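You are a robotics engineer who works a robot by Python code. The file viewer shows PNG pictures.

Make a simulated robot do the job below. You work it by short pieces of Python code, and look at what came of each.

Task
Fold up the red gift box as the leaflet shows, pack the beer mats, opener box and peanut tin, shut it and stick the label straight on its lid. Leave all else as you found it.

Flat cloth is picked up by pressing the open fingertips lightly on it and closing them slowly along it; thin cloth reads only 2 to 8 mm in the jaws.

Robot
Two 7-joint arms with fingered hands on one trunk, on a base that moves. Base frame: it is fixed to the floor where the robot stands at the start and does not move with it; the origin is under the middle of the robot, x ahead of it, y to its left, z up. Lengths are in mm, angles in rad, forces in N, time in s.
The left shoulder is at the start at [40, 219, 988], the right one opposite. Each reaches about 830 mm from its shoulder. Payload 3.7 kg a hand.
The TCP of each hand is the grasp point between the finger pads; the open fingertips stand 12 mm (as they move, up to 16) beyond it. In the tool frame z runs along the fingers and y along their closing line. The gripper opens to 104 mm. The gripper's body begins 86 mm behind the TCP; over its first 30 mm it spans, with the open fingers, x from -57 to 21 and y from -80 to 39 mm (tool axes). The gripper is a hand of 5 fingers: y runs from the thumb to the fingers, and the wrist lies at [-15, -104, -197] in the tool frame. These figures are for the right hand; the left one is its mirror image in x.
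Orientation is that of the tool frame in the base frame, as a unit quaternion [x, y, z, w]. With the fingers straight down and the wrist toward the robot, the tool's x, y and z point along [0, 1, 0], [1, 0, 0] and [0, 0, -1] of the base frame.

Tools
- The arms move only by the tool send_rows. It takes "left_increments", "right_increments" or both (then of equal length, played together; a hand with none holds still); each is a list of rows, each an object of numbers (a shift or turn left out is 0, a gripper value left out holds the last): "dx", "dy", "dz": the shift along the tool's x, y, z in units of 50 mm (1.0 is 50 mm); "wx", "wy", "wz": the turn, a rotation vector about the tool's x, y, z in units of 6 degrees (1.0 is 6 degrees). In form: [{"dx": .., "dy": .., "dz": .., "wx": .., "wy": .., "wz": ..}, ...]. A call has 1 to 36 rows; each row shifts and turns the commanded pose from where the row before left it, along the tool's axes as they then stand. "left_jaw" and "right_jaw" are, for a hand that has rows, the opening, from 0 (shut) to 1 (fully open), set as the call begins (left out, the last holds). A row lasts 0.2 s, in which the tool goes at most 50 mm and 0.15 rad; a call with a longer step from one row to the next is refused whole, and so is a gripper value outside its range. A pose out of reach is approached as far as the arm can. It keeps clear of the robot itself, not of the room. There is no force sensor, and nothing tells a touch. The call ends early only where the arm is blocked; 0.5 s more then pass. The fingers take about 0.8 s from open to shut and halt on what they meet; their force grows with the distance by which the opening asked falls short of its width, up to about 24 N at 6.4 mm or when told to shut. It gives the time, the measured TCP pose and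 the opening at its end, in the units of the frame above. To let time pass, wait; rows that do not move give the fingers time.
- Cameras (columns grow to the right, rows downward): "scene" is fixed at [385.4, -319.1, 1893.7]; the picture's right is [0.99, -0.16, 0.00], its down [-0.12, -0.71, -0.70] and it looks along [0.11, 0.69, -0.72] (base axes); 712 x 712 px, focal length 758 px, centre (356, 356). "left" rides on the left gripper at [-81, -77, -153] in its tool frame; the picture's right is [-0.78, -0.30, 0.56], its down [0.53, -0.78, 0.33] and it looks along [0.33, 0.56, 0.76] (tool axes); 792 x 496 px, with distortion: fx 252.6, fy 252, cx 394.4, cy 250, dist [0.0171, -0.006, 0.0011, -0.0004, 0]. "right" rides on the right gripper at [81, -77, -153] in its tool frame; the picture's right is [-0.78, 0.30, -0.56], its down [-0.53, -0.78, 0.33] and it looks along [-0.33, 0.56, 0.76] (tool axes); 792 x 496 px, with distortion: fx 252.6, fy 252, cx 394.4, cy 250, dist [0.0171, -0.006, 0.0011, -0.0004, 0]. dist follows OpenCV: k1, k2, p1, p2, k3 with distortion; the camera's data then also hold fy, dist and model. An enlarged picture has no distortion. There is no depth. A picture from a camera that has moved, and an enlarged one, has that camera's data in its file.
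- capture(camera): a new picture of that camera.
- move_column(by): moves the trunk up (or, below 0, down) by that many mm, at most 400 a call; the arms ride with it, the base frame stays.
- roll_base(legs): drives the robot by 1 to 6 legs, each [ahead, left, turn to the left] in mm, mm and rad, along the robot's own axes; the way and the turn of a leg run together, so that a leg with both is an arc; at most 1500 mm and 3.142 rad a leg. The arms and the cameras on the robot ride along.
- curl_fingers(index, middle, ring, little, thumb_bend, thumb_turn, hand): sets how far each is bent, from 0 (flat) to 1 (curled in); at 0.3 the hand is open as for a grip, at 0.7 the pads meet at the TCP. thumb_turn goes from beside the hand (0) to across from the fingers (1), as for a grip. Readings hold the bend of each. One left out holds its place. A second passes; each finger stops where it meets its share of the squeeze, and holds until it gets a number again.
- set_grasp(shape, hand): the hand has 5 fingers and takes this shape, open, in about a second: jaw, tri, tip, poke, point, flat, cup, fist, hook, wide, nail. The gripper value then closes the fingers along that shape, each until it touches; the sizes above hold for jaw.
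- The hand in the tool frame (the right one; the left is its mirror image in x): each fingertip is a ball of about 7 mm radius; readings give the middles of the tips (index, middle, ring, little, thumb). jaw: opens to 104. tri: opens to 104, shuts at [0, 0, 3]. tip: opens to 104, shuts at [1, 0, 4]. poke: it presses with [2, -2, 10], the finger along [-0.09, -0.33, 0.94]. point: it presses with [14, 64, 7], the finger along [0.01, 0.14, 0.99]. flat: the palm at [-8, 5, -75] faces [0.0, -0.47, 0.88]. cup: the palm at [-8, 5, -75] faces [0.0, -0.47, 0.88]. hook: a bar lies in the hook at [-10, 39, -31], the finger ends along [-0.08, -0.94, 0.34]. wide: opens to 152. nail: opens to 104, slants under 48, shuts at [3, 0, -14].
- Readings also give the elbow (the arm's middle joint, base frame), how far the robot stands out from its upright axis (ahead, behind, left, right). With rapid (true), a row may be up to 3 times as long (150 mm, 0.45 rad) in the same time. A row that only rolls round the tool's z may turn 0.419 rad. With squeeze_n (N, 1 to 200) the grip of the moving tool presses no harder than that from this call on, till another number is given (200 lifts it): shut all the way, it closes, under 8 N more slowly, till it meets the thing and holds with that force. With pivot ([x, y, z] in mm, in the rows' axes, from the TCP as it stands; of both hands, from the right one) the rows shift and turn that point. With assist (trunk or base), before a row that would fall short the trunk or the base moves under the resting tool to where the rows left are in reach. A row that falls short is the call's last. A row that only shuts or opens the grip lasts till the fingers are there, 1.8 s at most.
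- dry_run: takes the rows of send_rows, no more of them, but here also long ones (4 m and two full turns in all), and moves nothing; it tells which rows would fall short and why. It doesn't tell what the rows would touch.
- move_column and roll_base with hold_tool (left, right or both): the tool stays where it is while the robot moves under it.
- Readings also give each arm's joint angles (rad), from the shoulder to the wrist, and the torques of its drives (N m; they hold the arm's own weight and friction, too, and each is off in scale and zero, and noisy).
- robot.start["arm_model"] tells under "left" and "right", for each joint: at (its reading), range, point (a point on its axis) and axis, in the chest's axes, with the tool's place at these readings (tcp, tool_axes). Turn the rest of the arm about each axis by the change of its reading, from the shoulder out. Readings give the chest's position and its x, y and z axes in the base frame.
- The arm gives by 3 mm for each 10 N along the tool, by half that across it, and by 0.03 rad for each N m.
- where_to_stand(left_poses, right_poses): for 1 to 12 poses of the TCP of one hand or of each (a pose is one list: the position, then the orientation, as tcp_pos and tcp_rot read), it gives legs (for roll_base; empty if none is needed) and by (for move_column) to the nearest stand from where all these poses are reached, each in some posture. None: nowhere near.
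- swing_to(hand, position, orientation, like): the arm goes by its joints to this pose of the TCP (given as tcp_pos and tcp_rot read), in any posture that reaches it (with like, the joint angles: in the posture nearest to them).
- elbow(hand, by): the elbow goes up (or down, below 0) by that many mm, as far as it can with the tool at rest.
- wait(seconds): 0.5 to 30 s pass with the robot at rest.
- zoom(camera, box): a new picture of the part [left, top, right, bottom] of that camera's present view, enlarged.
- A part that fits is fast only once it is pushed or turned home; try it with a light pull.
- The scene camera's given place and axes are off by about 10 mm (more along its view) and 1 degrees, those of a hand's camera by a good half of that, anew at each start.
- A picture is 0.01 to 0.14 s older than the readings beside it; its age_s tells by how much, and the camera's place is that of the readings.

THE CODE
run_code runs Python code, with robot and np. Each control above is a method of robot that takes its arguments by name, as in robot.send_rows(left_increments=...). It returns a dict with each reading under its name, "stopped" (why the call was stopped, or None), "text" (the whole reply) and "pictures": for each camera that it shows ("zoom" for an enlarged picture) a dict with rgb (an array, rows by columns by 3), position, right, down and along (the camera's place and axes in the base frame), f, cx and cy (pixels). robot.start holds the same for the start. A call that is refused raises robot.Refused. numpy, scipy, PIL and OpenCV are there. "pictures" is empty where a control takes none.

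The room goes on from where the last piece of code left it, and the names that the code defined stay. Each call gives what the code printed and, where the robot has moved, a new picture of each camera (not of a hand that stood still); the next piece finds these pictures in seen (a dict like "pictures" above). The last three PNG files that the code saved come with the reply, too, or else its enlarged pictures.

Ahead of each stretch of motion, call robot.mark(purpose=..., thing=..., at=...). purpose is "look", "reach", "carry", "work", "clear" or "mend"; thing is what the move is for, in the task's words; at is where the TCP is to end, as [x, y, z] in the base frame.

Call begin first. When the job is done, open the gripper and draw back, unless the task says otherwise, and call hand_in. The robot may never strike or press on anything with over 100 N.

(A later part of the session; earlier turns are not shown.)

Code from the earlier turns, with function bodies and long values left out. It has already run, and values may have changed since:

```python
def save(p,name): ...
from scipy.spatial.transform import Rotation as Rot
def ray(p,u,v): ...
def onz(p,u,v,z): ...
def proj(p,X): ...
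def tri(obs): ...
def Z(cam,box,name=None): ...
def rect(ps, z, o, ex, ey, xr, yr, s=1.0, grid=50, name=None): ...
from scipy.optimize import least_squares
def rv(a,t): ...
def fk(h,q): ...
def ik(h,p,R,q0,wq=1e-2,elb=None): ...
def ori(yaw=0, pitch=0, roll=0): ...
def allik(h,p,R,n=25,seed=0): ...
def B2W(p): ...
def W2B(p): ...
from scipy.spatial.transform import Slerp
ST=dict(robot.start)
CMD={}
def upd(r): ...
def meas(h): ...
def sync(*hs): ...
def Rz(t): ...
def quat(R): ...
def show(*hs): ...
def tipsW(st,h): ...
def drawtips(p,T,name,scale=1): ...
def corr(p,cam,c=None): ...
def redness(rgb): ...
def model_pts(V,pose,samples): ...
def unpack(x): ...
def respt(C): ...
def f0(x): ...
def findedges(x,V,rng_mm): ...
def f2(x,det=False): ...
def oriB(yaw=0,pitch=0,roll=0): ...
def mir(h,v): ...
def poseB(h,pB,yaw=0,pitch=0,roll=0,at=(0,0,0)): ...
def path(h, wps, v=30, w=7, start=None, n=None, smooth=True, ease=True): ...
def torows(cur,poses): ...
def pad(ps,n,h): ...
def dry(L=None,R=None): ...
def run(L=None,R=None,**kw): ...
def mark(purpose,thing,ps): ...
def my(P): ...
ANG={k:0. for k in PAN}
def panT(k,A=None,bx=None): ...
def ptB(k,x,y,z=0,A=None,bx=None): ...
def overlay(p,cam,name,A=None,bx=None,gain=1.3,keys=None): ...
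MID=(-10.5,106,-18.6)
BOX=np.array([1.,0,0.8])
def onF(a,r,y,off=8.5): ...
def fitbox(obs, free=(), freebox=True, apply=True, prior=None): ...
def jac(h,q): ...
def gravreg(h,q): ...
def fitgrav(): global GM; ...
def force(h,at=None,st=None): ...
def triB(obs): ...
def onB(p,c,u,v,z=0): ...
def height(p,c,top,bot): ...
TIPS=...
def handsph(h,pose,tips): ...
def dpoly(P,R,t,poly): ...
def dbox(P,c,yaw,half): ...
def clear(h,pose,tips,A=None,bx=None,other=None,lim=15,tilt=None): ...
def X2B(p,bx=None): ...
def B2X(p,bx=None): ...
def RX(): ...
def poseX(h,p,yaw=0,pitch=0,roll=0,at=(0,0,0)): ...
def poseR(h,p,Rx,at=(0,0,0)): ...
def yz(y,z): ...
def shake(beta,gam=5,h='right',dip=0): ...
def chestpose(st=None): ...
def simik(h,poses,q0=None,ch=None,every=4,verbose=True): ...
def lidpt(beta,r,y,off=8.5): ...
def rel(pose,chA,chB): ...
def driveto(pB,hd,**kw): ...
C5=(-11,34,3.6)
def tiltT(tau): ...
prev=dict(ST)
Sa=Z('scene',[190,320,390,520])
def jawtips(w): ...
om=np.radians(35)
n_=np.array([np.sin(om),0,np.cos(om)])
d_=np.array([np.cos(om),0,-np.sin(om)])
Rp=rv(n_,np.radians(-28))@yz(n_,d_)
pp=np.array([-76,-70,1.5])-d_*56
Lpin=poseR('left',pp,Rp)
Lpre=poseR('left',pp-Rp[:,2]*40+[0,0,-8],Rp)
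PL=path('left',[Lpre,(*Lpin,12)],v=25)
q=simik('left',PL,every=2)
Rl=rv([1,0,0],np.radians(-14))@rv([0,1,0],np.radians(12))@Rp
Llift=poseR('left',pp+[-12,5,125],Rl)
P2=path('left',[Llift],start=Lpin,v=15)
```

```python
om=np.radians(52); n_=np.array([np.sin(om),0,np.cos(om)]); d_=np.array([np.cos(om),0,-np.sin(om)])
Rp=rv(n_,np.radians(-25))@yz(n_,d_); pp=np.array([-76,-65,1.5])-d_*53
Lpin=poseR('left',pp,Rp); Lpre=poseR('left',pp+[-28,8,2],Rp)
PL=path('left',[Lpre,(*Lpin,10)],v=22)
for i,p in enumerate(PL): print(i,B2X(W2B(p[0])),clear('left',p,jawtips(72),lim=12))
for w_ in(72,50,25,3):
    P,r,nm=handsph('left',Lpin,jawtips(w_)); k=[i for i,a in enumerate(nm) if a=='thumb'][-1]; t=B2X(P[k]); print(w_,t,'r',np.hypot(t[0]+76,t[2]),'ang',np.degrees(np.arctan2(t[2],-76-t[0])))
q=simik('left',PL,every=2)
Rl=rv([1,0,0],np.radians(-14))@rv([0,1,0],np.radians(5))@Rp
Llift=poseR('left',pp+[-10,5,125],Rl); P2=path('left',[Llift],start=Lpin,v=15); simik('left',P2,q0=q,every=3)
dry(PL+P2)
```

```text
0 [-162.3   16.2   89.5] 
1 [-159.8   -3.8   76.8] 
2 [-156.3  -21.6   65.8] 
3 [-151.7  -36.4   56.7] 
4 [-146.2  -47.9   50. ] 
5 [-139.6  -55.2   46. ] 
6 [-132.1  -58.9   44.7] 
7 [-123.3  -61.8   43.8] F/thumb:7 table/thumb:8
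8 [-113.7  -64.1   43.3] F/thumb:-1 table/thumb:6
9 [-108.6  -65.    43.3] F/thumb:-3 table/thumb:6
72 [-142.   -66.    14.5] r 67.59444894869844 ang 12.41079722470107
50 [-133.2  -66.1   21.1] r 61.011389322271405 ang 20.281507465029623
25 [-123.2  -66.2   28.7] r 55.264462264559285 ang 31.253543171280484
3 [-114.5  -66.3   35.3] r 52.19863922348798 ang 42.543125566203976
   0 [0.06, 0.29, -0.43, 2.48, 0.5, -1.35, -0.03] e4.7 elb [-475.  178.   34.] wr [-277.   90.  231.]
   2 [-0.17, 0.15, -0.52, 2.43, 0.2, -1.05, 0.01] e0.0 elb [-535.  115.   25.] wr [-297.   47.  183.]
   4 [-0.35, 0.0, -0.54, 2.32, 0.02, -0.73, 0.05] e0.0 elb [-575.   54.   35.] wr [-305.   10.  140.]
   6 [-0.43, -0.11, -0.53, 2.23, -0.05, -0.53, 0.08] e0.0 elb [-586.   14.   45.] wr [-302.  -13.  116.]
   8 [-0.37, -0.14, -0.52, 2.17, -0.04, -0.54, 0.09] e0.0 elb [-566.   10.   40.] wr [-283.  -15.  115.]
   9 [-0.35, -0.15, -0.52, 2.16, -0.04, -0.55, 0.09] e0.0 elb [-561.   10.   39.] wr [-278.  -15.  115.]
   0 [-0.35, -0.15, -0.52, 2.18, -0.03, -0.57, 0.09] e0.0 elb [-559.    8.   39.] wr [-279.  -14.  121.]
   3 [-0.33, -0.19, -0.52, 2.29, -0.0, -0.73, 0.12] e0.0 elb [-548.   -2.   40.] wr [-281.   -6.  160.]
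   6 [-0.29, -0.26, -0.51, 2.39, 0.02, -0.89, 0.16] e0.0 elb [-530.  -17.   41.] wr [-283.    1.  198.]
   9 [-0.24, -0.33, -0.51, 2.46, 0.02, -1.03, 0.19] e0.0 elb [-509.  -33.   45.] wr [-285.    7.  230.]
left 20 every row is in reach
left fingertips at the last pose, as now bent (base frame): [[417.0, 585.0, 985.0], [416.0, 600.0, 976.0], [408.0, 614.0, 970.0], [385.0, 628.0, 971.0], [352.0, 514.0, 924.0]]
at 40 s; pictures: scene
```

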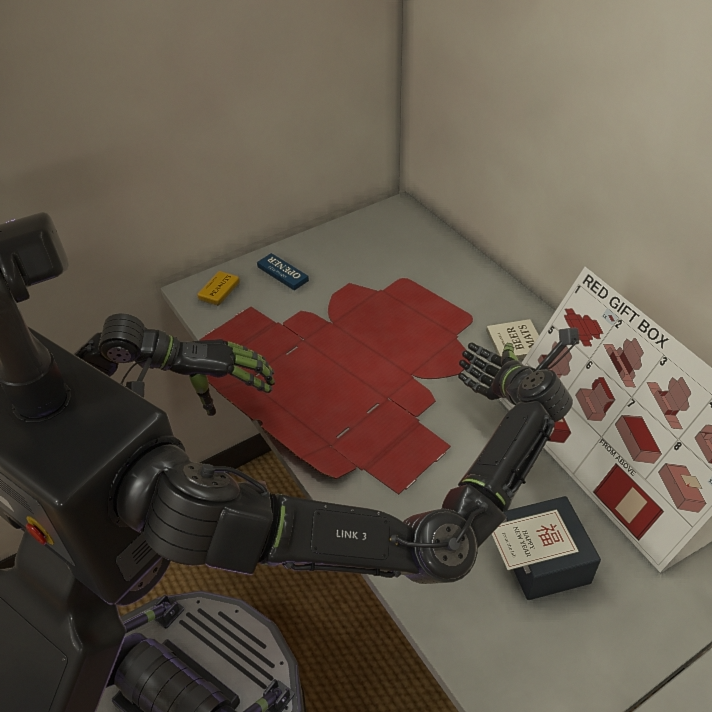

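```python
om=np.radians(41); n_=np.array([np.sin(om),0,np.cos(om)]); d_=np.array([np.cos(om),0,-np.sin(om)])
Rp=rv(n_,np.radians(-25))@yz(n_,d_); pp=np.array([-117,-62,29.5])
Lpin=poseR('left',pp,Rp); Lpre=poseR('left',pp+[-38,8,5],Rp)
PL=path('left',[Lpre,(*Lpin,10)],v=20)
for i,p in enumerate(PL): print(i,B2X(W2B(p[0])),clear('left',p,jawtips(32),lim=12))
mark('reach','red gift box',PL)
run(PL,None,left_jaw=0.31); show('left')
Z('left',[300,130,540,280],'z1.png'); Z('scene',[230,390,330,490],'z2.png');
```

```text
0 [-164.3   17.8   89.3] 
1 [-165.7    0.4   76.2] 
2 [-165.8  -15.5   64.2] 
3 [-164.8  -29.4   53.9] 
4 [-162.8  -40.7   45.3] 
5 [-159.8  -48.9   38.9] 
6 [-156.   -53.5   35. ] F/tip1:10
7 [-150.7  -55.4   33. ] F/tip2:11 table/thumb:11
8 [-143.   -57.3   31.4] table/thumb:5
9 [-133.4  -59.3   30.2] F/thumb:7 table/thumb:2
10 [-122.6  -61.1   29.6] F/thumb:1 table/thumb:1
11 [-117.   -62.    29.5] F/thumb:-2 table/thumb:1
left tcpB [-86.5 -83.3  30.4] err [ 0.  -1.1  0.9] rot err [-0.   0.2 -0.2] w 33.0 bend [0.58, 0.58, 0.57, 0.57, 0.57, 1.0]
   q [-0.382, -0.021, -0.548, 2.058, -0.136, -0.187, 0.206] elbowB [-583.4   47.    36.8] tq [0.85, -4.01, -0.65, 6.77, 0.04, 1.32, 0.06]
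   tipsB [[-70.1, -88.5, 47.4], [-65.6, -72.6, 42.2], [-65.8, -54.8, 40.9], [-70.8, -37.1, 45.8], [-99.9, -87.0, 11.0]]
t 43.4 base [66.6, 328.9, 0.778] chest [71.1, 326.6, 1119.3]
at 43 s; pictures: scene, left, z1.png, z2.png
```

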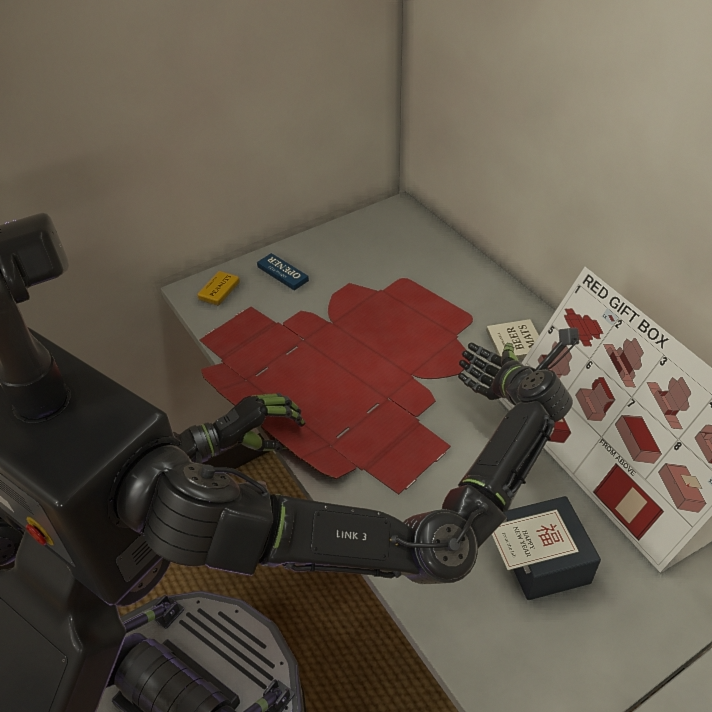

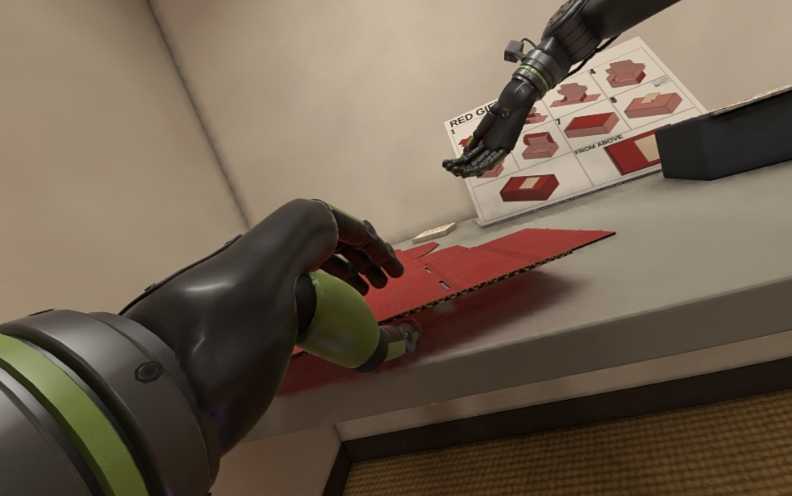

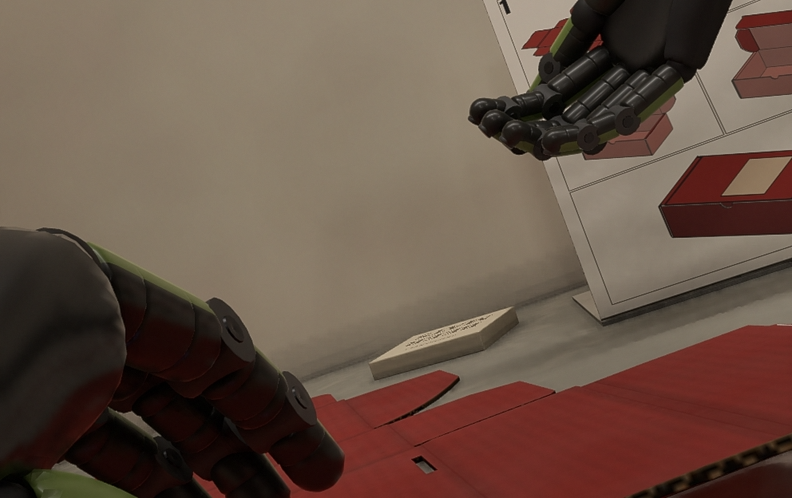

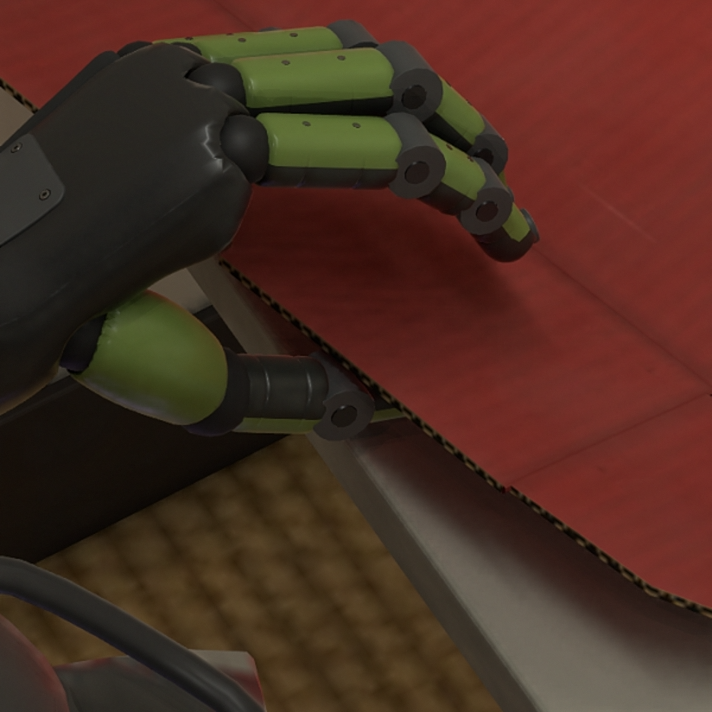

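```python
Lc=poseR('left',pp-n_*4,Rp); PL=path('left',[Lc],n=4,ease=False)
mark('reach','red gift box',PL)
run(PL,None,left_jaw=0.0); show('left')
if ST['left_width']<12:
    Rl=rv([1,0,0],np.radians(-14))@rv([0,1,0],np.radians(8))@Rp
    Llift=poseR('left',pp+[-14,5,125],Rl); PL=path('left',[Llift],v=13)
    mark('work','red gift box',PL)
    run(PL,None); show('left')
Z('scene',[200,220,500,520],'z1.png');
```

```text
left tcpB [-89.1 -83.8  27.3] err [ 0.1 -1.2  0.8] rot err [-0.   0.  -0.2] w 0.7 bend [0.7, 0.7, 0.7, 0.71, 0.68, 1.0]
   q [-0.393, -0.019, -0.548, 2.054, -0.14, -0.171, 0.204] elbowB [-587.5   45.2   36.6] tq [1.44, -3.76, -0.69, 6.67, 0.14, 1.15, 0.1]
   tipsB [[-84.7, -90.9, 29.3], [-81.0, -74.5, 26.5], [-79.1, -56.8, 23.6], [-84.9, -39.7, 27.7], [-95.1, -86.3, 16.0]]
t 44.7 base [66.6, 328.9, 0.778] chest [71.1, 326.5, 1119.3]
left tcpB [-100.   -79.7  155.1] err [ 1.1 -0.4  0.6] rot err [-0.1 -0.1 -0. ] w 0.8 bend [0.71, 0.71, 0.71, 0.72, 0.67, 1.0]
   q [-0.216, 0.012, -0.66, 2.433, -0.209, -0.738, 0.6] elbowB [-539.    66.9   24.4] tq [2.46, -4.09, 0.2, 5.64, 0.18, 1.24, 0.18]
   tipsB [[-96.4, -83.1, 158.5], [-93.8, -72.0, 150.6], [-93.0, -55.7, 141.8], [-100.6, -37.8, 141.7], [-104.1, -83.5, 148.3]]
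t 47.4 base [66.6, 328.9, 0.778] chest [71.8, 328.2, 1117.4]
at 47 s; pictures: scene, left, z1.png
```

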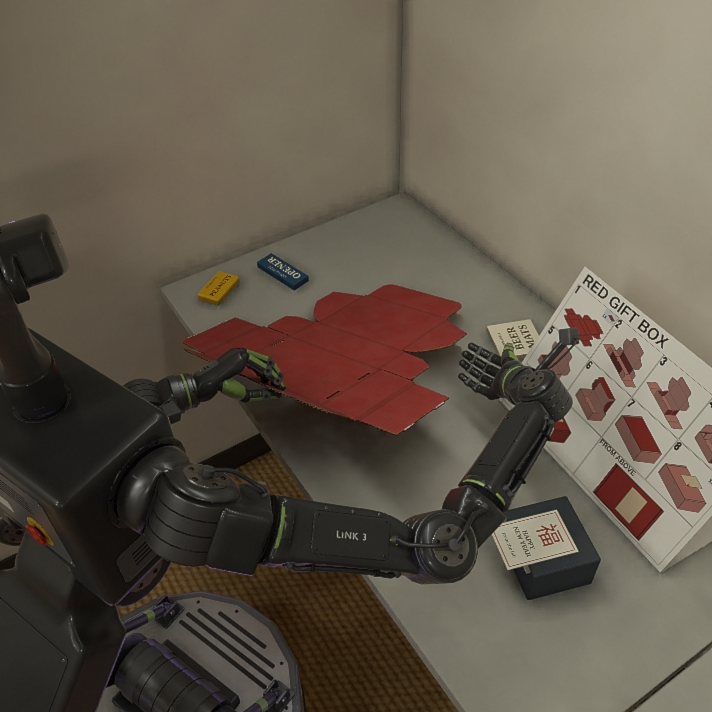

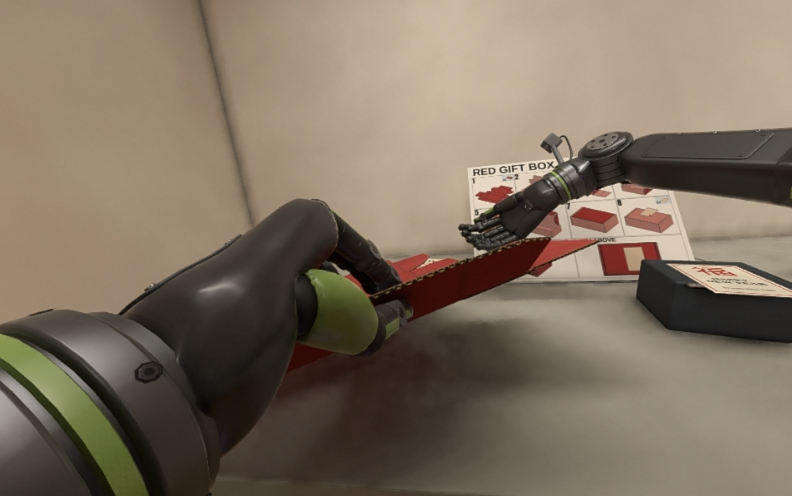

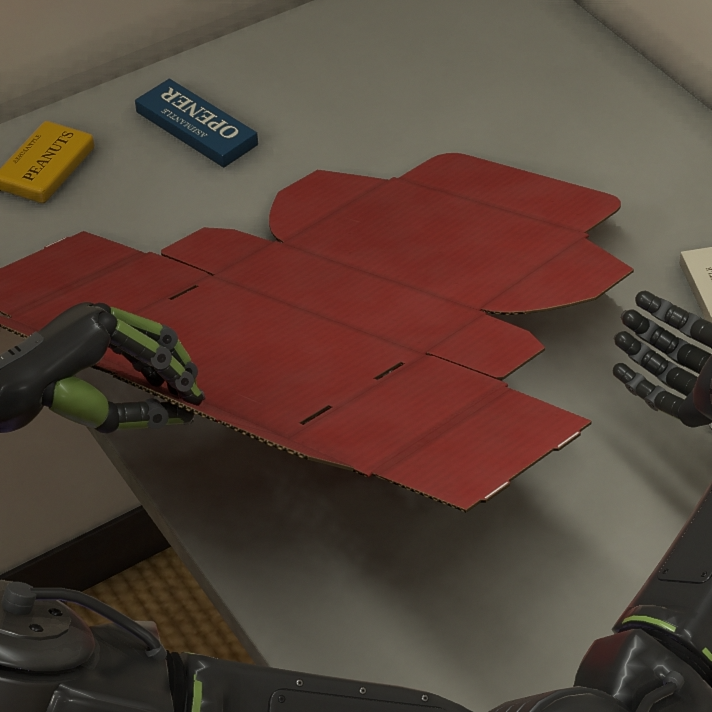

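```python
Sa=Z('scene',[200,220,500,520]); Ra=Z('right',[240,120,620,480],'z1.png'); Rb=robot.capture(camera='right')['pictures']['right']; save(Rb,'z2.png')
def fit6(obs,free):
    def get(x):
        A=dict(ANG);A.update(zip(free,x[6:])); return A,Rot.from_rotvec(x[3:6]).as_matrix(),x[:3]
    x0=np.r_[0,0,50,0,0,0,[ANG[k] for k in free]]
    def f(x):
        A,R,t=get(x);r=[]
        for p,cam,k,xy,uv in obs:
            q=corr(p,cam);X=B2W(R@ptB(k,xy[0],xy[1],.9,A)+t); r+=list((proj(q,X)[0]-uv)/p['f']*((X-q['position'])@q['along']))
        return np.r_[r,(x-x0)[6:]*.05]
    s=least_squares(f,x0,x_scale=np.r_[1,1,1,.01,.01,.01,np.ones(len(free))]);A,R,t=get(s.x); print(s.fun.round(1),{k:round(A[k],1) for k in free},np.degrees(s.x[3:6])); return A,R,t
A6,R6,t6=fit6([(Sa,'scene','iR',(70.5,-277.6),(591,423)),(Sa,'scene','iR',(-70.5,-277.6),(467,510)),(Sa,'scene','iL',(70.5,277.6),(83,232)),(Sa,'scene','dR',(272,-176.2),(633,269)),(Sa,'scene','dL',(272,176.2),(319,170)),
 (Sa,'scene','eBR',(135.2,-188.4),(544,348)),(Sa,'scene','base',(77,-118),(427,353)),(Sa,'scene','base',(77,118),(213,274)),(Sa,'scene','lid',(302.5,-109),(586,236)),(Sa,'scene','lid',(154,-109),(482,311)),(Sa,'scene','base',(-40.5,-113),(317,415)),(Sa,'scene','base',(40.5,113),(184,292))],['B','lid','sR','sL'])
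for k,xy in[('dR',(272,-176)),('dR',(219,-176)),('eBR',(135,-188)),('eBR',(83,-188)),('lid',(154,-109)),('base',(76,-119)),('base',(-76,0)),('iR',(70,-277)),('iL',(70,277)),('dL',(272,176)),('tuck',(373,83))]: print(k,xy,B2X(R6@ptB(k,*xy,0,A6)+t6))
```

```text
[ 0.5 -0.3  0.3  0.3  1.  -0.1  0.2  0.8 -1.1  1.2  0.8  0.5 -0.9  1.  -0.5 -0.3  1.3 -1.6 -2.4 -0.7 -0.1 -0.1  0.9 -0.9  0.1  0.1  0.  -0. ] {'B': np.float64(2.4), 'lid': np.float64(1.7), 'sR': np.float64(0.0), 'sL': np.float64(-0.8)} [-14.8  10.1   3.1]
dR (272, -176) [ 256.2 -159.4   74.1]
dR (219, -176) [ 203.8 -161.9   81.7]
eBR (135, -188) [ 121.8 -177.2   97.1]
eBR (83, -188) [  70.6 -179.2  106. ]
lid (154, -109) [134.4 -99.7  76.4]
base (76, -119) [  58.4 -112.4   92. ]
base (-76, 0) [-99.2  -1.1  98.2]
iR (70, -277) [  64.7 -266.2  128.3]
iL (70, 277) [ 21.6 271.9   3.8]
dL (272, 176) [229.1 182.8  -3.6]
tuck (373, 83) [336.1  97.    2.3]
at 47 s; pictures: z1.png, z2.png
```

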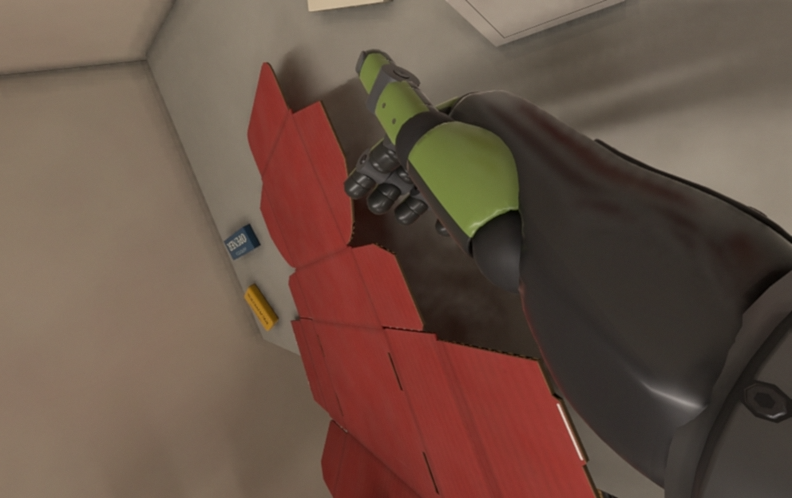

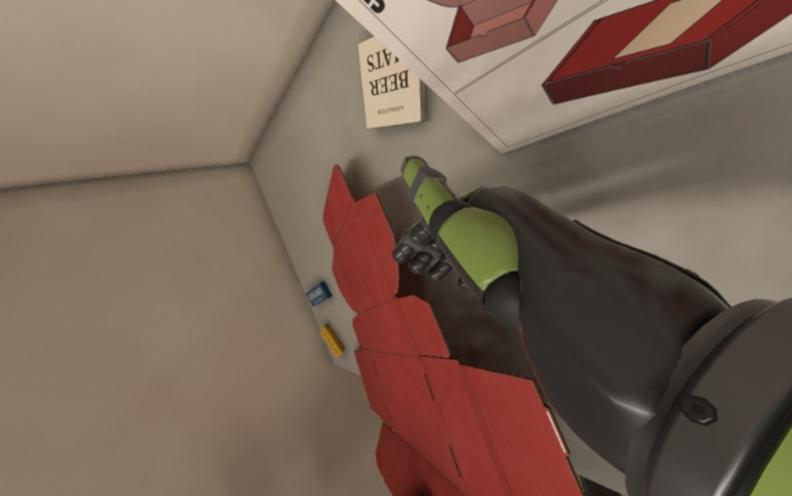

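```python
Rb0=Rz(np.radians(BOX[2])); tilt=(R6,t6)
Rin=poseR('right',[152,-108,52],shake(12,-6),C5)
PR=path('right',[poseR('right',[158,-212,72],shake(15,-6),C5),(*poseR('right',[155,-175,55],shake(12,-6),C5),14),(*Rin,14)],v=22)
for i,p in enumerate(PR): print(i,clear('right',p,'c5',A=A6,tilt=tilt,lim=22))
simik('right',PR); dry(None,PR)
```

```text
0 
1 
2 
3 
4 
5 
6 
7 dR/tip0:18
8 dR/tip0:15
9 eBR/palm:15 dR/tip0:13
10 lid/tip0:14 eBR/palm:1 dR/tip0:10
11 B/tip2:22 lid/tip0:10 eBR/palm:-5 dR/thumb:6
   0 [0.94, 0.8, -0.66, 1.07, 1.89, -1.18, 1.34] e0.0 elb [-115. -487.  211.] wr [ 167. -412.  239.]
   4 [1.04, 0.67, -0.81, 0.89, 1.79, -1.29, 1.55] e0.0 elb [ -92. -445.  215.] wr [ 190. -365.  214.]
   8 [1.03, 0.6, -0.84, 0.94, 1.75, -1.23, 1.66] e0.0 elb [ -88. -424.  207.] wr [ 183. -312.  207.]
   11 [1.04, 0.56, -0.87, 0.97, 1.72, -1.19, 1.73] e0.0 elb [ -85. -411.  204.] wr [ 176. -278.  206.]
right 12 every row is in reach
right fingertips at the last pose, as now bent (base frame): [[637.0, 687.0, 838.0], [624.0, 677.0, 833.0], [613.0, 664.0, 830.0], [605.0, 642.0, 827.0], [700.0, 667.0, 828.0]]
at 47 s; pictures: scene
```

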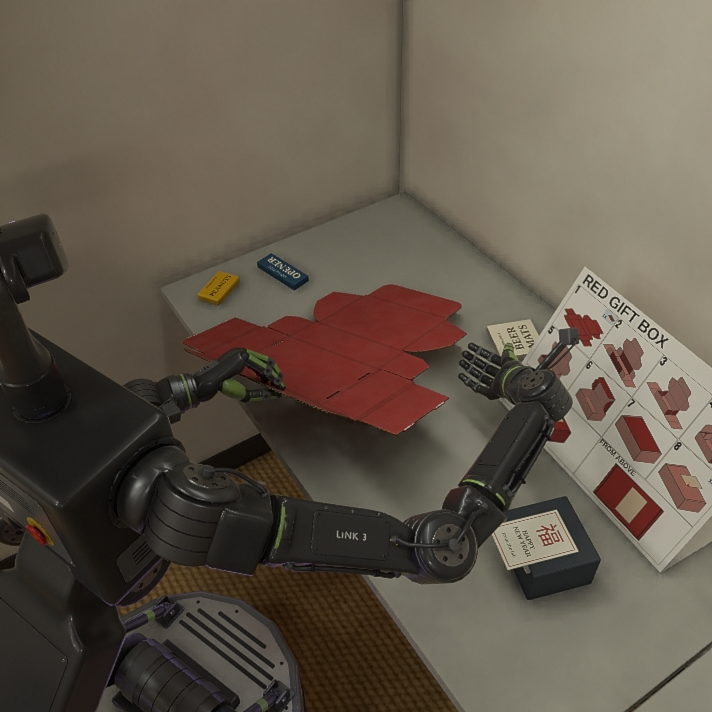

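```python
Rin=poseR('right',[150,-106,56],shake(14,9),C5)
PR=path('right',[poseR('right',[156,-212,74],shake(16,9),C5),(*poseR('right',[153,-175,58],shake(14,9),C5),14),(*Rin,14)],v=22)
cs=[clear('right',p,'c5',A=A6,tilt=tilt,lim=16) for p in PR]; print(cs[-5:])
simik('right',PR[-1:])
mark('reach','red gift box',PR)
run(None,PR); show('right')
Z('scene',[200,220,500,520],'z1.png');
```

```text
['dR/tip0:14', 'dR/tip0:11', 'dR/tip0:9', 'lid/tip0:10 dR/tip0:6', 'lid/tip0:5 eBR/palm:13 dR/tip0:4']
   0 [0.97, 0.5, -0.73, 0.78, 1.93, -1.24, 1.41] e0.0 elb [ -92. -398.  185.] wr [ 187. -309.  157.]
right tcpB [188.  -96.6  89. ] err [ 0.1 -0.8 -1.7] rot err [-0.1 -0.2 -0.2] w 50.7 bend [0.5, 0.5, 0.5, 0.5, 0.33, 0.14]
   q [0.967, 0.501, -0.737, 0.77, 1.946, -1.241, 1.395] elbowB [ -93.5 -395.3  187.3] tq [18.04, 4.21, 4.04, 4.98, 0.92, 0.1, -0.16]
   tipsB [[200.5, -86.1, 59.0], [184.6, -88.3, 55.6], [168.7, -94.6, 49.1], [151.9, -108.8, 42.6], [247.5, -125.9, 38.6]]
t 50.3 base [66.6, 328.9, 0.778] chest [71.6, 328.5, 1119.3]
at 50 s; pictures: scene, right, z1.png
```

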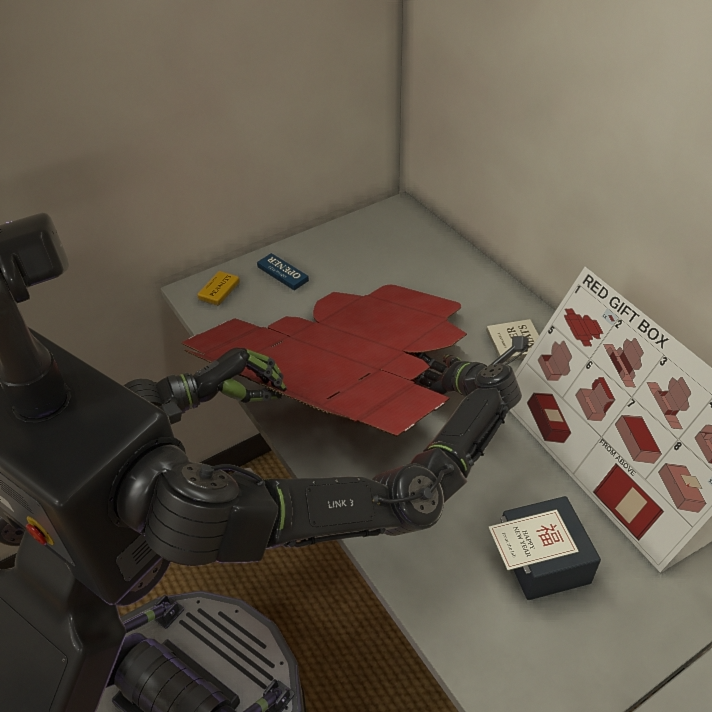

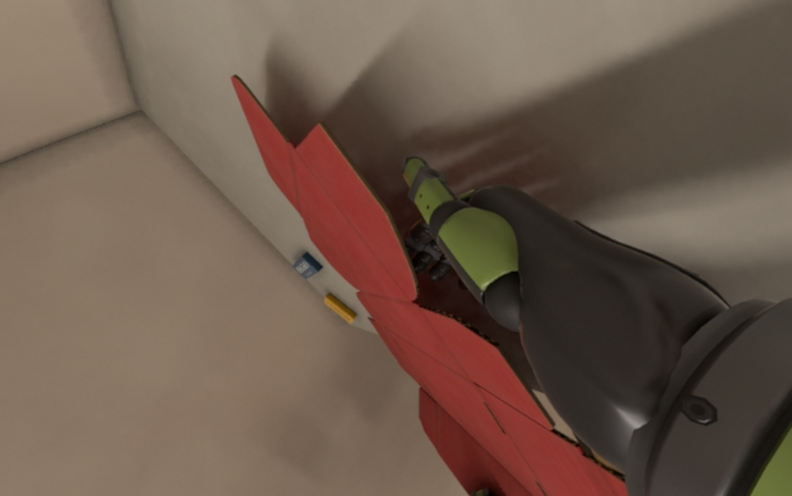

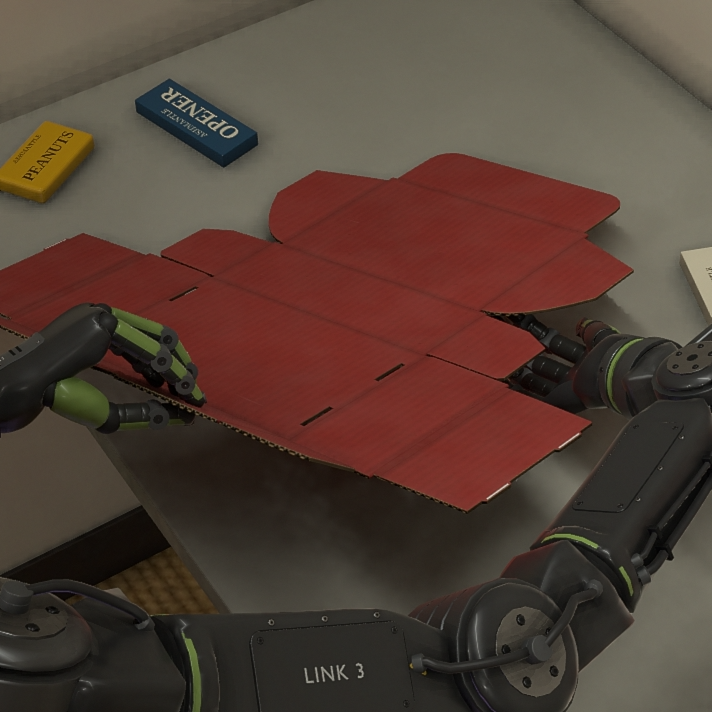

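```python
Ldn=poseR('left',pp-n_*4+[-28,0,3],Rp)
PL=path('left',[poseR('left',pp-n_*4+[-26,0,25],Rp),(*Ldn,8)],v=15)
dry(PL)
mark('carry','red gift box',PL)
run(PL,None); show()
Sa=Z('scene',[180,220,480,520],'z1.png');
```

```text
left 11 every row is in reach
left fingertips at the last pose, as now bent (base frame): [[363.0, 529.0, 815.0], [358.0, 545.0, 810.0], [350.0, 560.0, 807.0], [336.0, 573.0, 809.0], [354.0, 530.0, 805.0]]
left tcpB [-117.3  -85.8   29. ] err [-0.5  0.9 -0.5] rot err [ 0.5 -0.1 -0.2] w 0.5 bend [0.71, 0.71, 0.71, 0.72, 0.67, 1.0]
   q [-0.452, 0.047, -0.604, 2.114, -0.548, -0.166, 0.6] elbowB [-608.7   59.2   45.4] tq [-0.89, -3.56, -0.87, 5.89, 0.2, 0.88, 0.27]
   tipsB [[-116.7, -96.8, 31.4], [-112.1, -76.1, 27.5], [-108.7, -60.3, 24.4], [-117.8, -41.7, 26.6], [-123.6, -88.2, 20.4]]
right tcpB [187.8 -96.8  90. ] err [-0.2 -1.  -0.7] rot err [-0.1 -0.2 -0.2] w 51.1 bend [0.5, 0.51, 0.5, 0.5, 0.33, 0.15]
   q [0.969, 0.499, -0.737, 0.766, 1.946, -1.243, 1.393] elbowB [ -96.7 -393.3  189.6] tq [18.53, 3.75, 4.67, 5.32, 1.11, 0.22, -0.21]
   tipsB [[201.4, -85.4, 62.7], [183.0, -88.2, 57.1], [168.5, -94.8, 50.1], [151.7, -109.0, 43.6], [247.3, -126.1, 39.6]]
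t 53.0 base [66.6, 328.9, 0.778] chest [71.2, 328.3, 1119.8]
at 53 s; pictures: scene, left, z1.png
```

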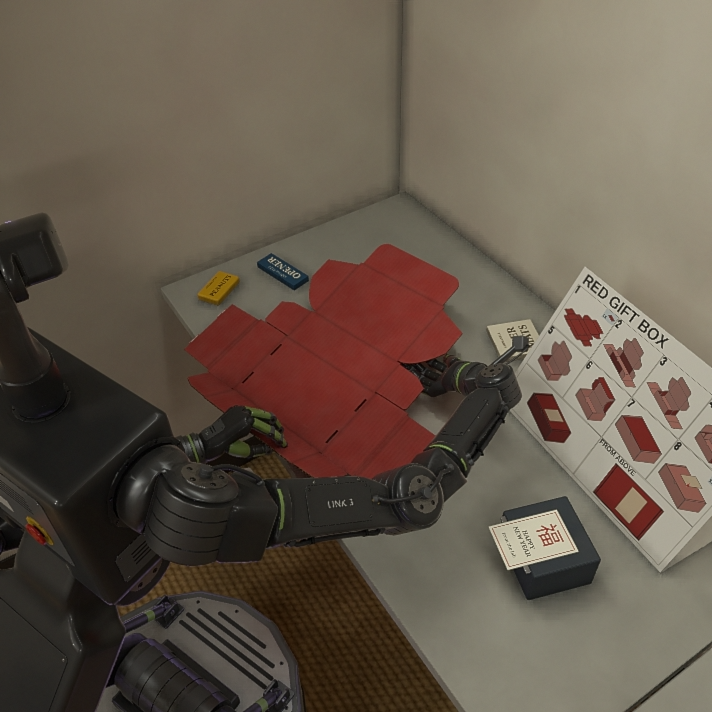

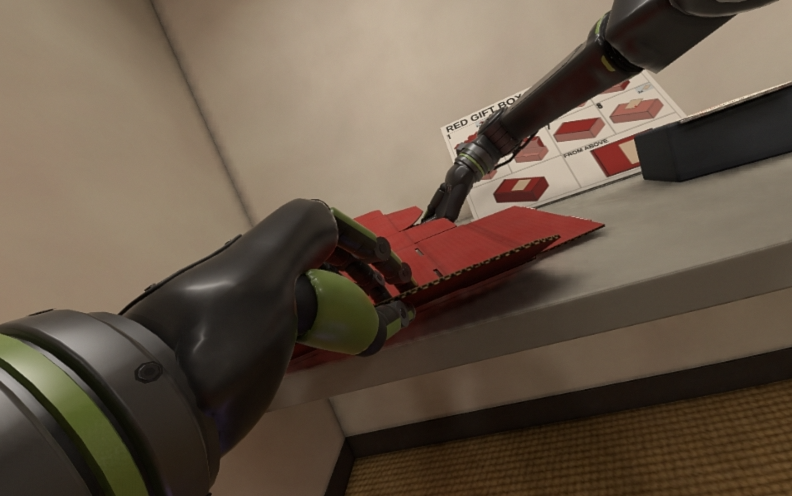

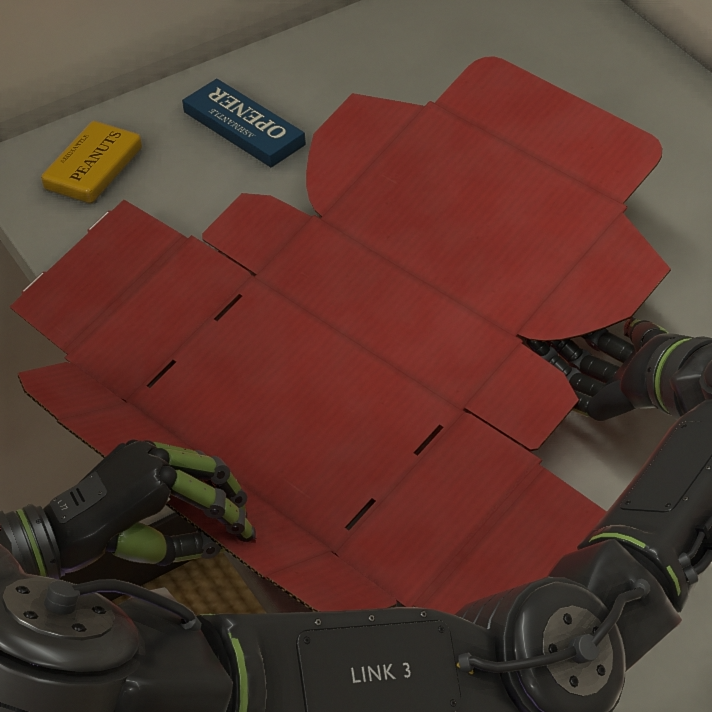

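```python
ANG['F']=45
A6,R6,t6=fit6([(Sa,'scene','iL',(70.5,277.6),(123,200)),(Sa,'scene','iL',(-70.5,277.6),(11,305)),(Sa,'scene','dR',(272,-176.2),(670,269)),(Sa,'scene','dL',(272,176.2),(353,94)),
 (Sa,'scene','eBR',(135.2,-188.4),(577,400)),(Sa,'scene','base',(77,-118),(465,409)),(Sa,'scene','base',(77,118),(256,275)),(Sa,'scene','lid',(302.5,-109),(627,203)),(Sa,'scene','lid',(154,-109),(519,334)),(Sa,'scene','base',(-40.5,-113),(361,514)),(Sa,'scene','base',(40.5,113),(229,308)),(Sa,'scene','base',(-40.5,113),(161,374)),(Sa,'scene','eFL',(-135.4,188.4),(19,374))],['B','lid','sR','sL','F'])
for k,xy in[('lid',(154,-109)),('base',(76,-119)),('base',(76,119)),('base',(-76,119)),('base',(-76,-119)),('iR',(-70,-277)),('iL',(-70,277))]: print(k,xy,R6@ptB(k,*xy,0,A6)+t6,B2X(R6@ptB(k,*xy,0,A6)+t6))
```

```text
[ 1.2 -0.9 -1.   1.   0.7 -1.4  0.  -0.5  1.9 -0.4 -0.8  0.3 -1.   0.7 -0.2  1.5 -2.4  1.   0.1 -0.6  0.5 -0.4  1.5 -0.1 -0.5 -0.1  0.1  0.1 -0.
  0.1 -0.3] {'B': np.float64(2.1), 'lid': np.float64(2.4), 'sR': np.float64(-0.0), 'sL': np.float64(1.1), 'F': np.float64(39.1)} [  1.2 -12.6   2.1]
lid (154, -109) [156.5 -84.5  56.1] [123.2 -99.2  56.1]
base (76, -119) [  84.1 -108.1   36.3] [  48.1 -112.1   36.3]
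base (76, 119) [ 41.7 126.1  32.9] [ 39.9 125.7  32.9]
base (-76, 119) [-104.2   99.1   -0.3] [-108.4  120.    -0.3]
base (-76, -119) [ -61.8 -135.     3.2] [-100.1 -117.8    3.2]
iR (-70, -277) [ -27.9 -289.4    6.8] [ -88.7 -275.5    6.8]
iL (-70, 277) [-127.2  255.6    1.7] [-108.7  278.1    1.7]
at 53 s; pictures: none, as the robot has not moved
```

```python
BOX[:]=[-8.2,-4.4,10.3]; ANG['F']=35
p0,R_=CMD['left']
Lup=poseX('left',[-45,-10,135],-35,18,0,MID)
PL=[CMD['left']]+path('left',[(p0-R_[:,2]*42+np.array([0,0,-2]),R_,14),Lup],v=25)
for i,p in enumerate(PL): print(i,B2X(W2B(p[0])).round(0),clear('left',p,jawtips(34),A=A6,bx=np.array([20.3,-4.1,8.3]),tilt=(R6,t6),lim=10))
simik('left',PL); dry(PL)
```

```text
0 [-122.  -62.   29.] F/thumb:6 table/thumb:6
1 [-129.  -59.   34.] F/thumb:8
2 [-141.  -53.   42.] F/thumb:9
3 [-149.  -46.   49.] 
4 [-149.  -39.   56.] F/thumb:10
5 [-147.  -30.   62.] 
6 [-145.  -19.   68.] 
7 [-142.   -6.   73.] 
8 [-137.   10.   78.] 
9 [-132.   27.   83.] 
10 [-129.   36.   85.] 
   0 [-0.46, 0.04, -0.6, 2.11, -0.54, -0.15, 0.61] e0.0 elb [-610.   57.   47.] wr [-327.  -19.   64.]
   4 [-0.48, 0.19, -0.64, 2.3, -0.49, -0.32, 0.58] e0.0 elb [-628.   98.   54.] wr [-355.    2.  101.]
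   8 [1.81, 0.4, -2.54, 2.48, -0.3, -1.24, 2.26] e10.6 elb [-240.  280.  394.] wr [-298.   68.  200.]
   10 [2.0, 0.51, -2.54, 2.48, -0.09, -0.92, 2.11] e5.6 elb [-276.  302.  442.] wr [-274.   90.  239.]
left 11 left hand would fall short: row 9 (row 9: joint 4 at its end (1 is at the shoulder); short by 9.0 mm and 0.052 rad; another posture of the arm reaches the last pose; with assist the robot looks for a place from which the rows are in reach)
left fingertips at the last pose, as now bent (base frame): [[292.0, 595.0, 866.0], [293.0, 617.0, 867.0], [292.0, 633.0, 868.0], [285.0, 647.0, 880.0], [280.0, 604.0, 862.0]]
at 53 s; pictures: scene
```

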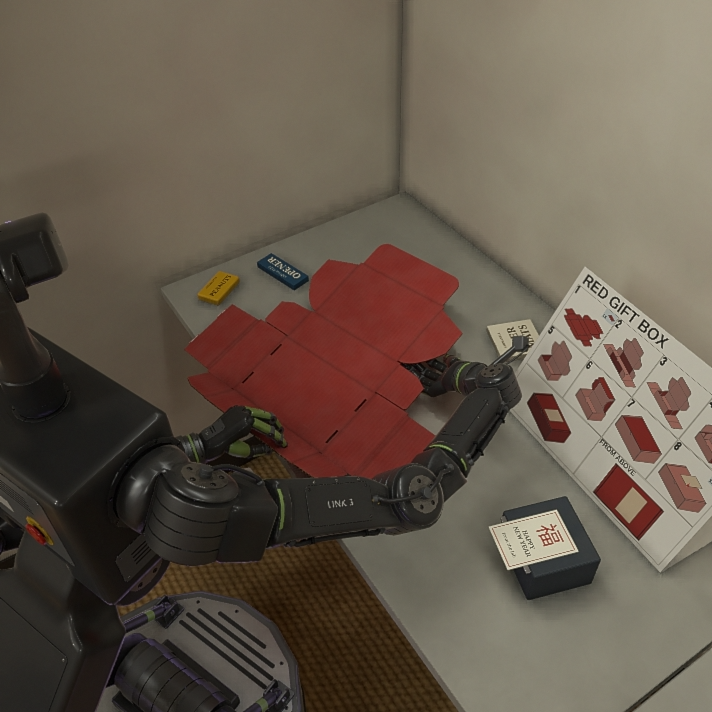

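```python
Lup=poseX('left',[0,-5,115],-38,15,0,MID)
Rm=Slerp([0,1],Rot.from_matrix([R_,Lup[1]]))(0.35).as_matrix()
PL=[CMD['left']]+path('left',[(p0-R_[:,2]*36+np.array([0,0,0]),R_,14),(B2W(X2B([-136,-40,82])),Rm),Lup],v=22)
for i,p in enumerate(PL): print(i,B2X(W2B(p[0])).round(0),clear('left',p,jawtips(34),A=A6,bx=np.array([20.3,-4.1,8.3]),tilt=(R6,t6),lim=12))
simik('left',PL,every=2); t_=robot.dry_run(left_increments=torows(CMD['left'],PL))['text']; print(t_)
if t_.startswith('every row'):
    mark('clear','red gift box',PL)
    run(PL,None,left_jaw=0.33); upd(robot.set_grasp(shape='flat',hand='left')); show('left')
    Sa=Z('scene',[180,220,480,520],'z1.png')
```

```text
0 [-122.  -62.   29.] F/thumb:6 table/thumb:6
1 [-129.  -58.   32.] F/thumb:9
2 [-140.  -51.   40.] F/thumb:10
3 [-146.  -46.   49.] F/thumb:8
4 [-144.  -44.   62.] F/thumb:6
5 [-139.  -42.   78.] 
6 [-134.  -38.   82.] 
7 [-126.  -28.   82.] 
8 [-116.  -12.   81.] 
9 [-104.    8.   78.] 
10 [-91.  33.  73.] 
11 [-83.  47.  70.] 
   0 [-0.46, 0.04, -0.6, 2.11, -0.54, -0.15, 0.61] e0.0 elb [-610.   57.   47.] wr [-327.  -19.   64.]
   2 [-0.52, 0.08, -0.6, 2.19, -0.55, -0.16, 0.6] e0.0 elb [-630.   64.   56.] wr [-348.  -13.   74.]
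   4 [-0.42, 0.2, -0.67, 2.32, -0.45, -0.4, 0.56] e0.0 elb [-613.  106.   47.] wr [-347.    1.  113.]
   6 [-0.14, 0.29, -0.74, 2.44, -0.17, -0.87, 0.42] e0.0 elb [-537.  157.   32.] wr [-319.   19.  172.]
   8 [0.1, 0.38, -0.7, 2.44, 0.15, -1.13, 0.35] e0.0 elb [-474.  204.   43.] wr [-283.   51.  206.]
   10 [0.31, 0.5, -0.61, 2.35, 0.51, -1.26, 0.24] e0.0 elb [-432.  254.   73.] wr [-239.   98.  229.]
   11 [0.35, 0.53, -0.6, 2.31, 0.59, -1.27, 0.2] e0.0 elb [-425.  265.   82.] wr [-226.  111.  233.]
every row is in reach
left fingertips at the last pose, as now bent (base frame): [[320.0, 631.0, 851.0], [322.0, 653.0, 852.0], [322.0, 669.0, 853.0], [317.0, 684.0, 865.0], [308.0, 641.0, 848.0]]
left tcpB [-98.7  27.1  71.8] err [-0.1  0.4  2.2] rot err [-0.2  0.  -0.2] w 96.0 bend [0.04, 0.02, 0.07, 0.09, 0.34, 0.06]
   q [0.398, 0.572, -0.653, 2.314, 0.599, -1.248, 0.262] elbowB [-420.2  281.1   89.6] tq [8.22, 1.8, 5.07, 4.41, -0.21, 1.17, 0.1]
   tipsB [[-30.0, -21.8, 115.2], [-8.3, -9.0, 114.1], [-10.7, 16.6, 110.7], [-19.4, 46.5, 121.1], [-85.1, -32.8, 132.1]]
t 57.6 base [66.6, 328.9, 0.778] chest [71.6, 330.0, 1118.7]
at 58 s; pictures: scene, left, z1.png
```

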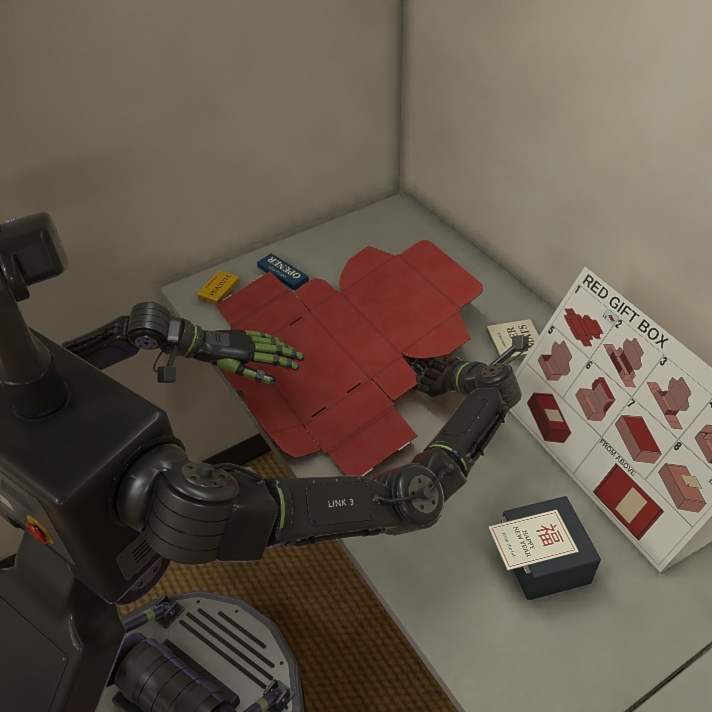

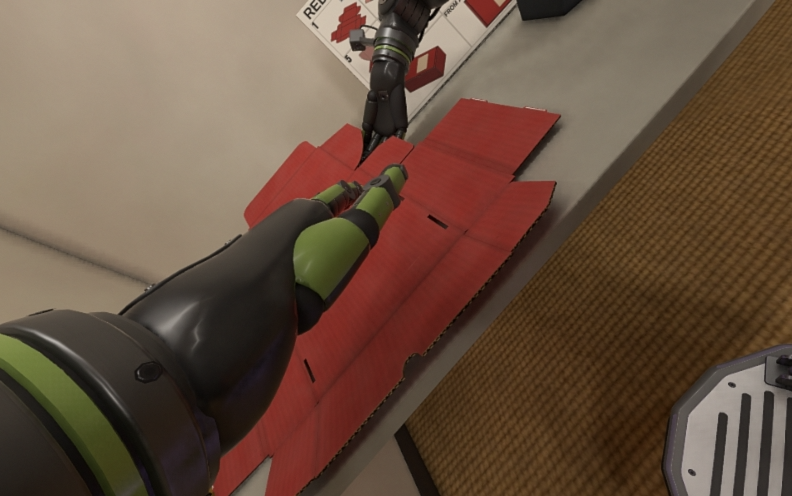

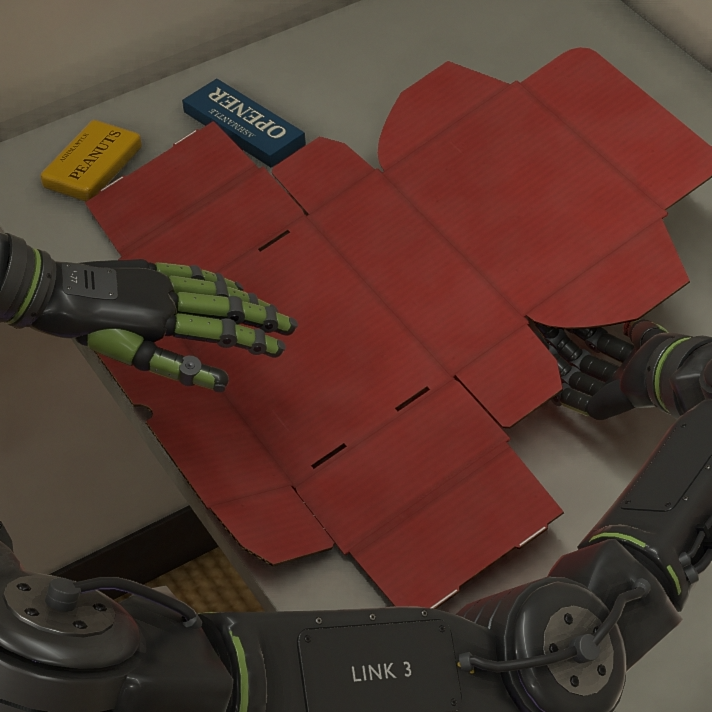

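```python
ANG['F']=30
A6,R6,t6=fit6([(Sa,'scene','iL',(70.5,277.6),(214,123)),(Sa,'scene','iL',(-70.5,277.6),(86,205)),(Sa,'scene','dR',(272,-176.2),(690,281)),(Sa,'scene','dL',(272,176.2),(448,62)),(Sa,'scene','iR',(70.5,-277.6),(563,512)),
 (Sa,'scene','eBR',(135.2,-188.4),(562,391)),(Sa,'scene','base',(77,-118),(455,376)),(Sa,'scene','base',(77,118),(307,215)),(Sa,'scene','lid',(302.5,-109),(667,215)),(Sa,'scene','lid',(154,-109),(526,317)),(Sa,'scene','base',(-40.5,-113),(329,456)),(Sa,'scene','base',(40.5,113),(274,241)),(Sa,'scene','base',(40.5,-113),(413,399)),(Sa,'scene','eFR',(-135.4,-188.4),(272,563))],['B','lid','sR','sL','F'])
for k,xy in[('lid',(154,-109)),('base',(76,-119)),('base',(76,119)),('base',(-76,119)),('base',(-76,-119)),('iR',(-70,-277)),('iL',(-70,277)),('iL',(70,277))]: print(k,xy,R6@ptB(k,*xy,0,A6)+t6)
Z('scene',[190,235,320,365],'z1.png'); save(robot.capture(camera='right')['pictures']['right'],'z2.png')
```

```text
[ 0.5  0.3 -0.2 -0.4  0.   0.5  0.7  0.3  0.5 -0.2  0.8 -0.7 -1.5  0.8 -0.7  0.1  0.6 -1.  -1.5  0.6 -0.3 -0.1  0.4 -0.2 -0.4 -0.3  1.1  0.3 -0.
  0.1 -0.   0.   0.1] {'B': np.float64(-0.2), 'lid': np.float64(2.8), 'sR': np.float64(-0.3), 'sL': np.float64(0.9), 'F': np.float64(31.1)} [ -0.4 -13.5 -15.4]
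lid (154, -109) [173.1 -74.9  57.9]
base (76, -119) [ 96.6 -78.2  40.1]
base (76, 119) [118.6 158.8  35.9]
base (-76, 119) [-28.7 171.8   0.6]
base (-76, -119) [-50.7 -65.2   4.8]
iR (-70, -277) [ -59.2 -223.     8.2]
iL (-70, 277) [ -8.9 328.6   1.5]
iL (70, 277) [126.8 316.6  34.1]
at 58 s; pictures: z1.png, z2.png
```

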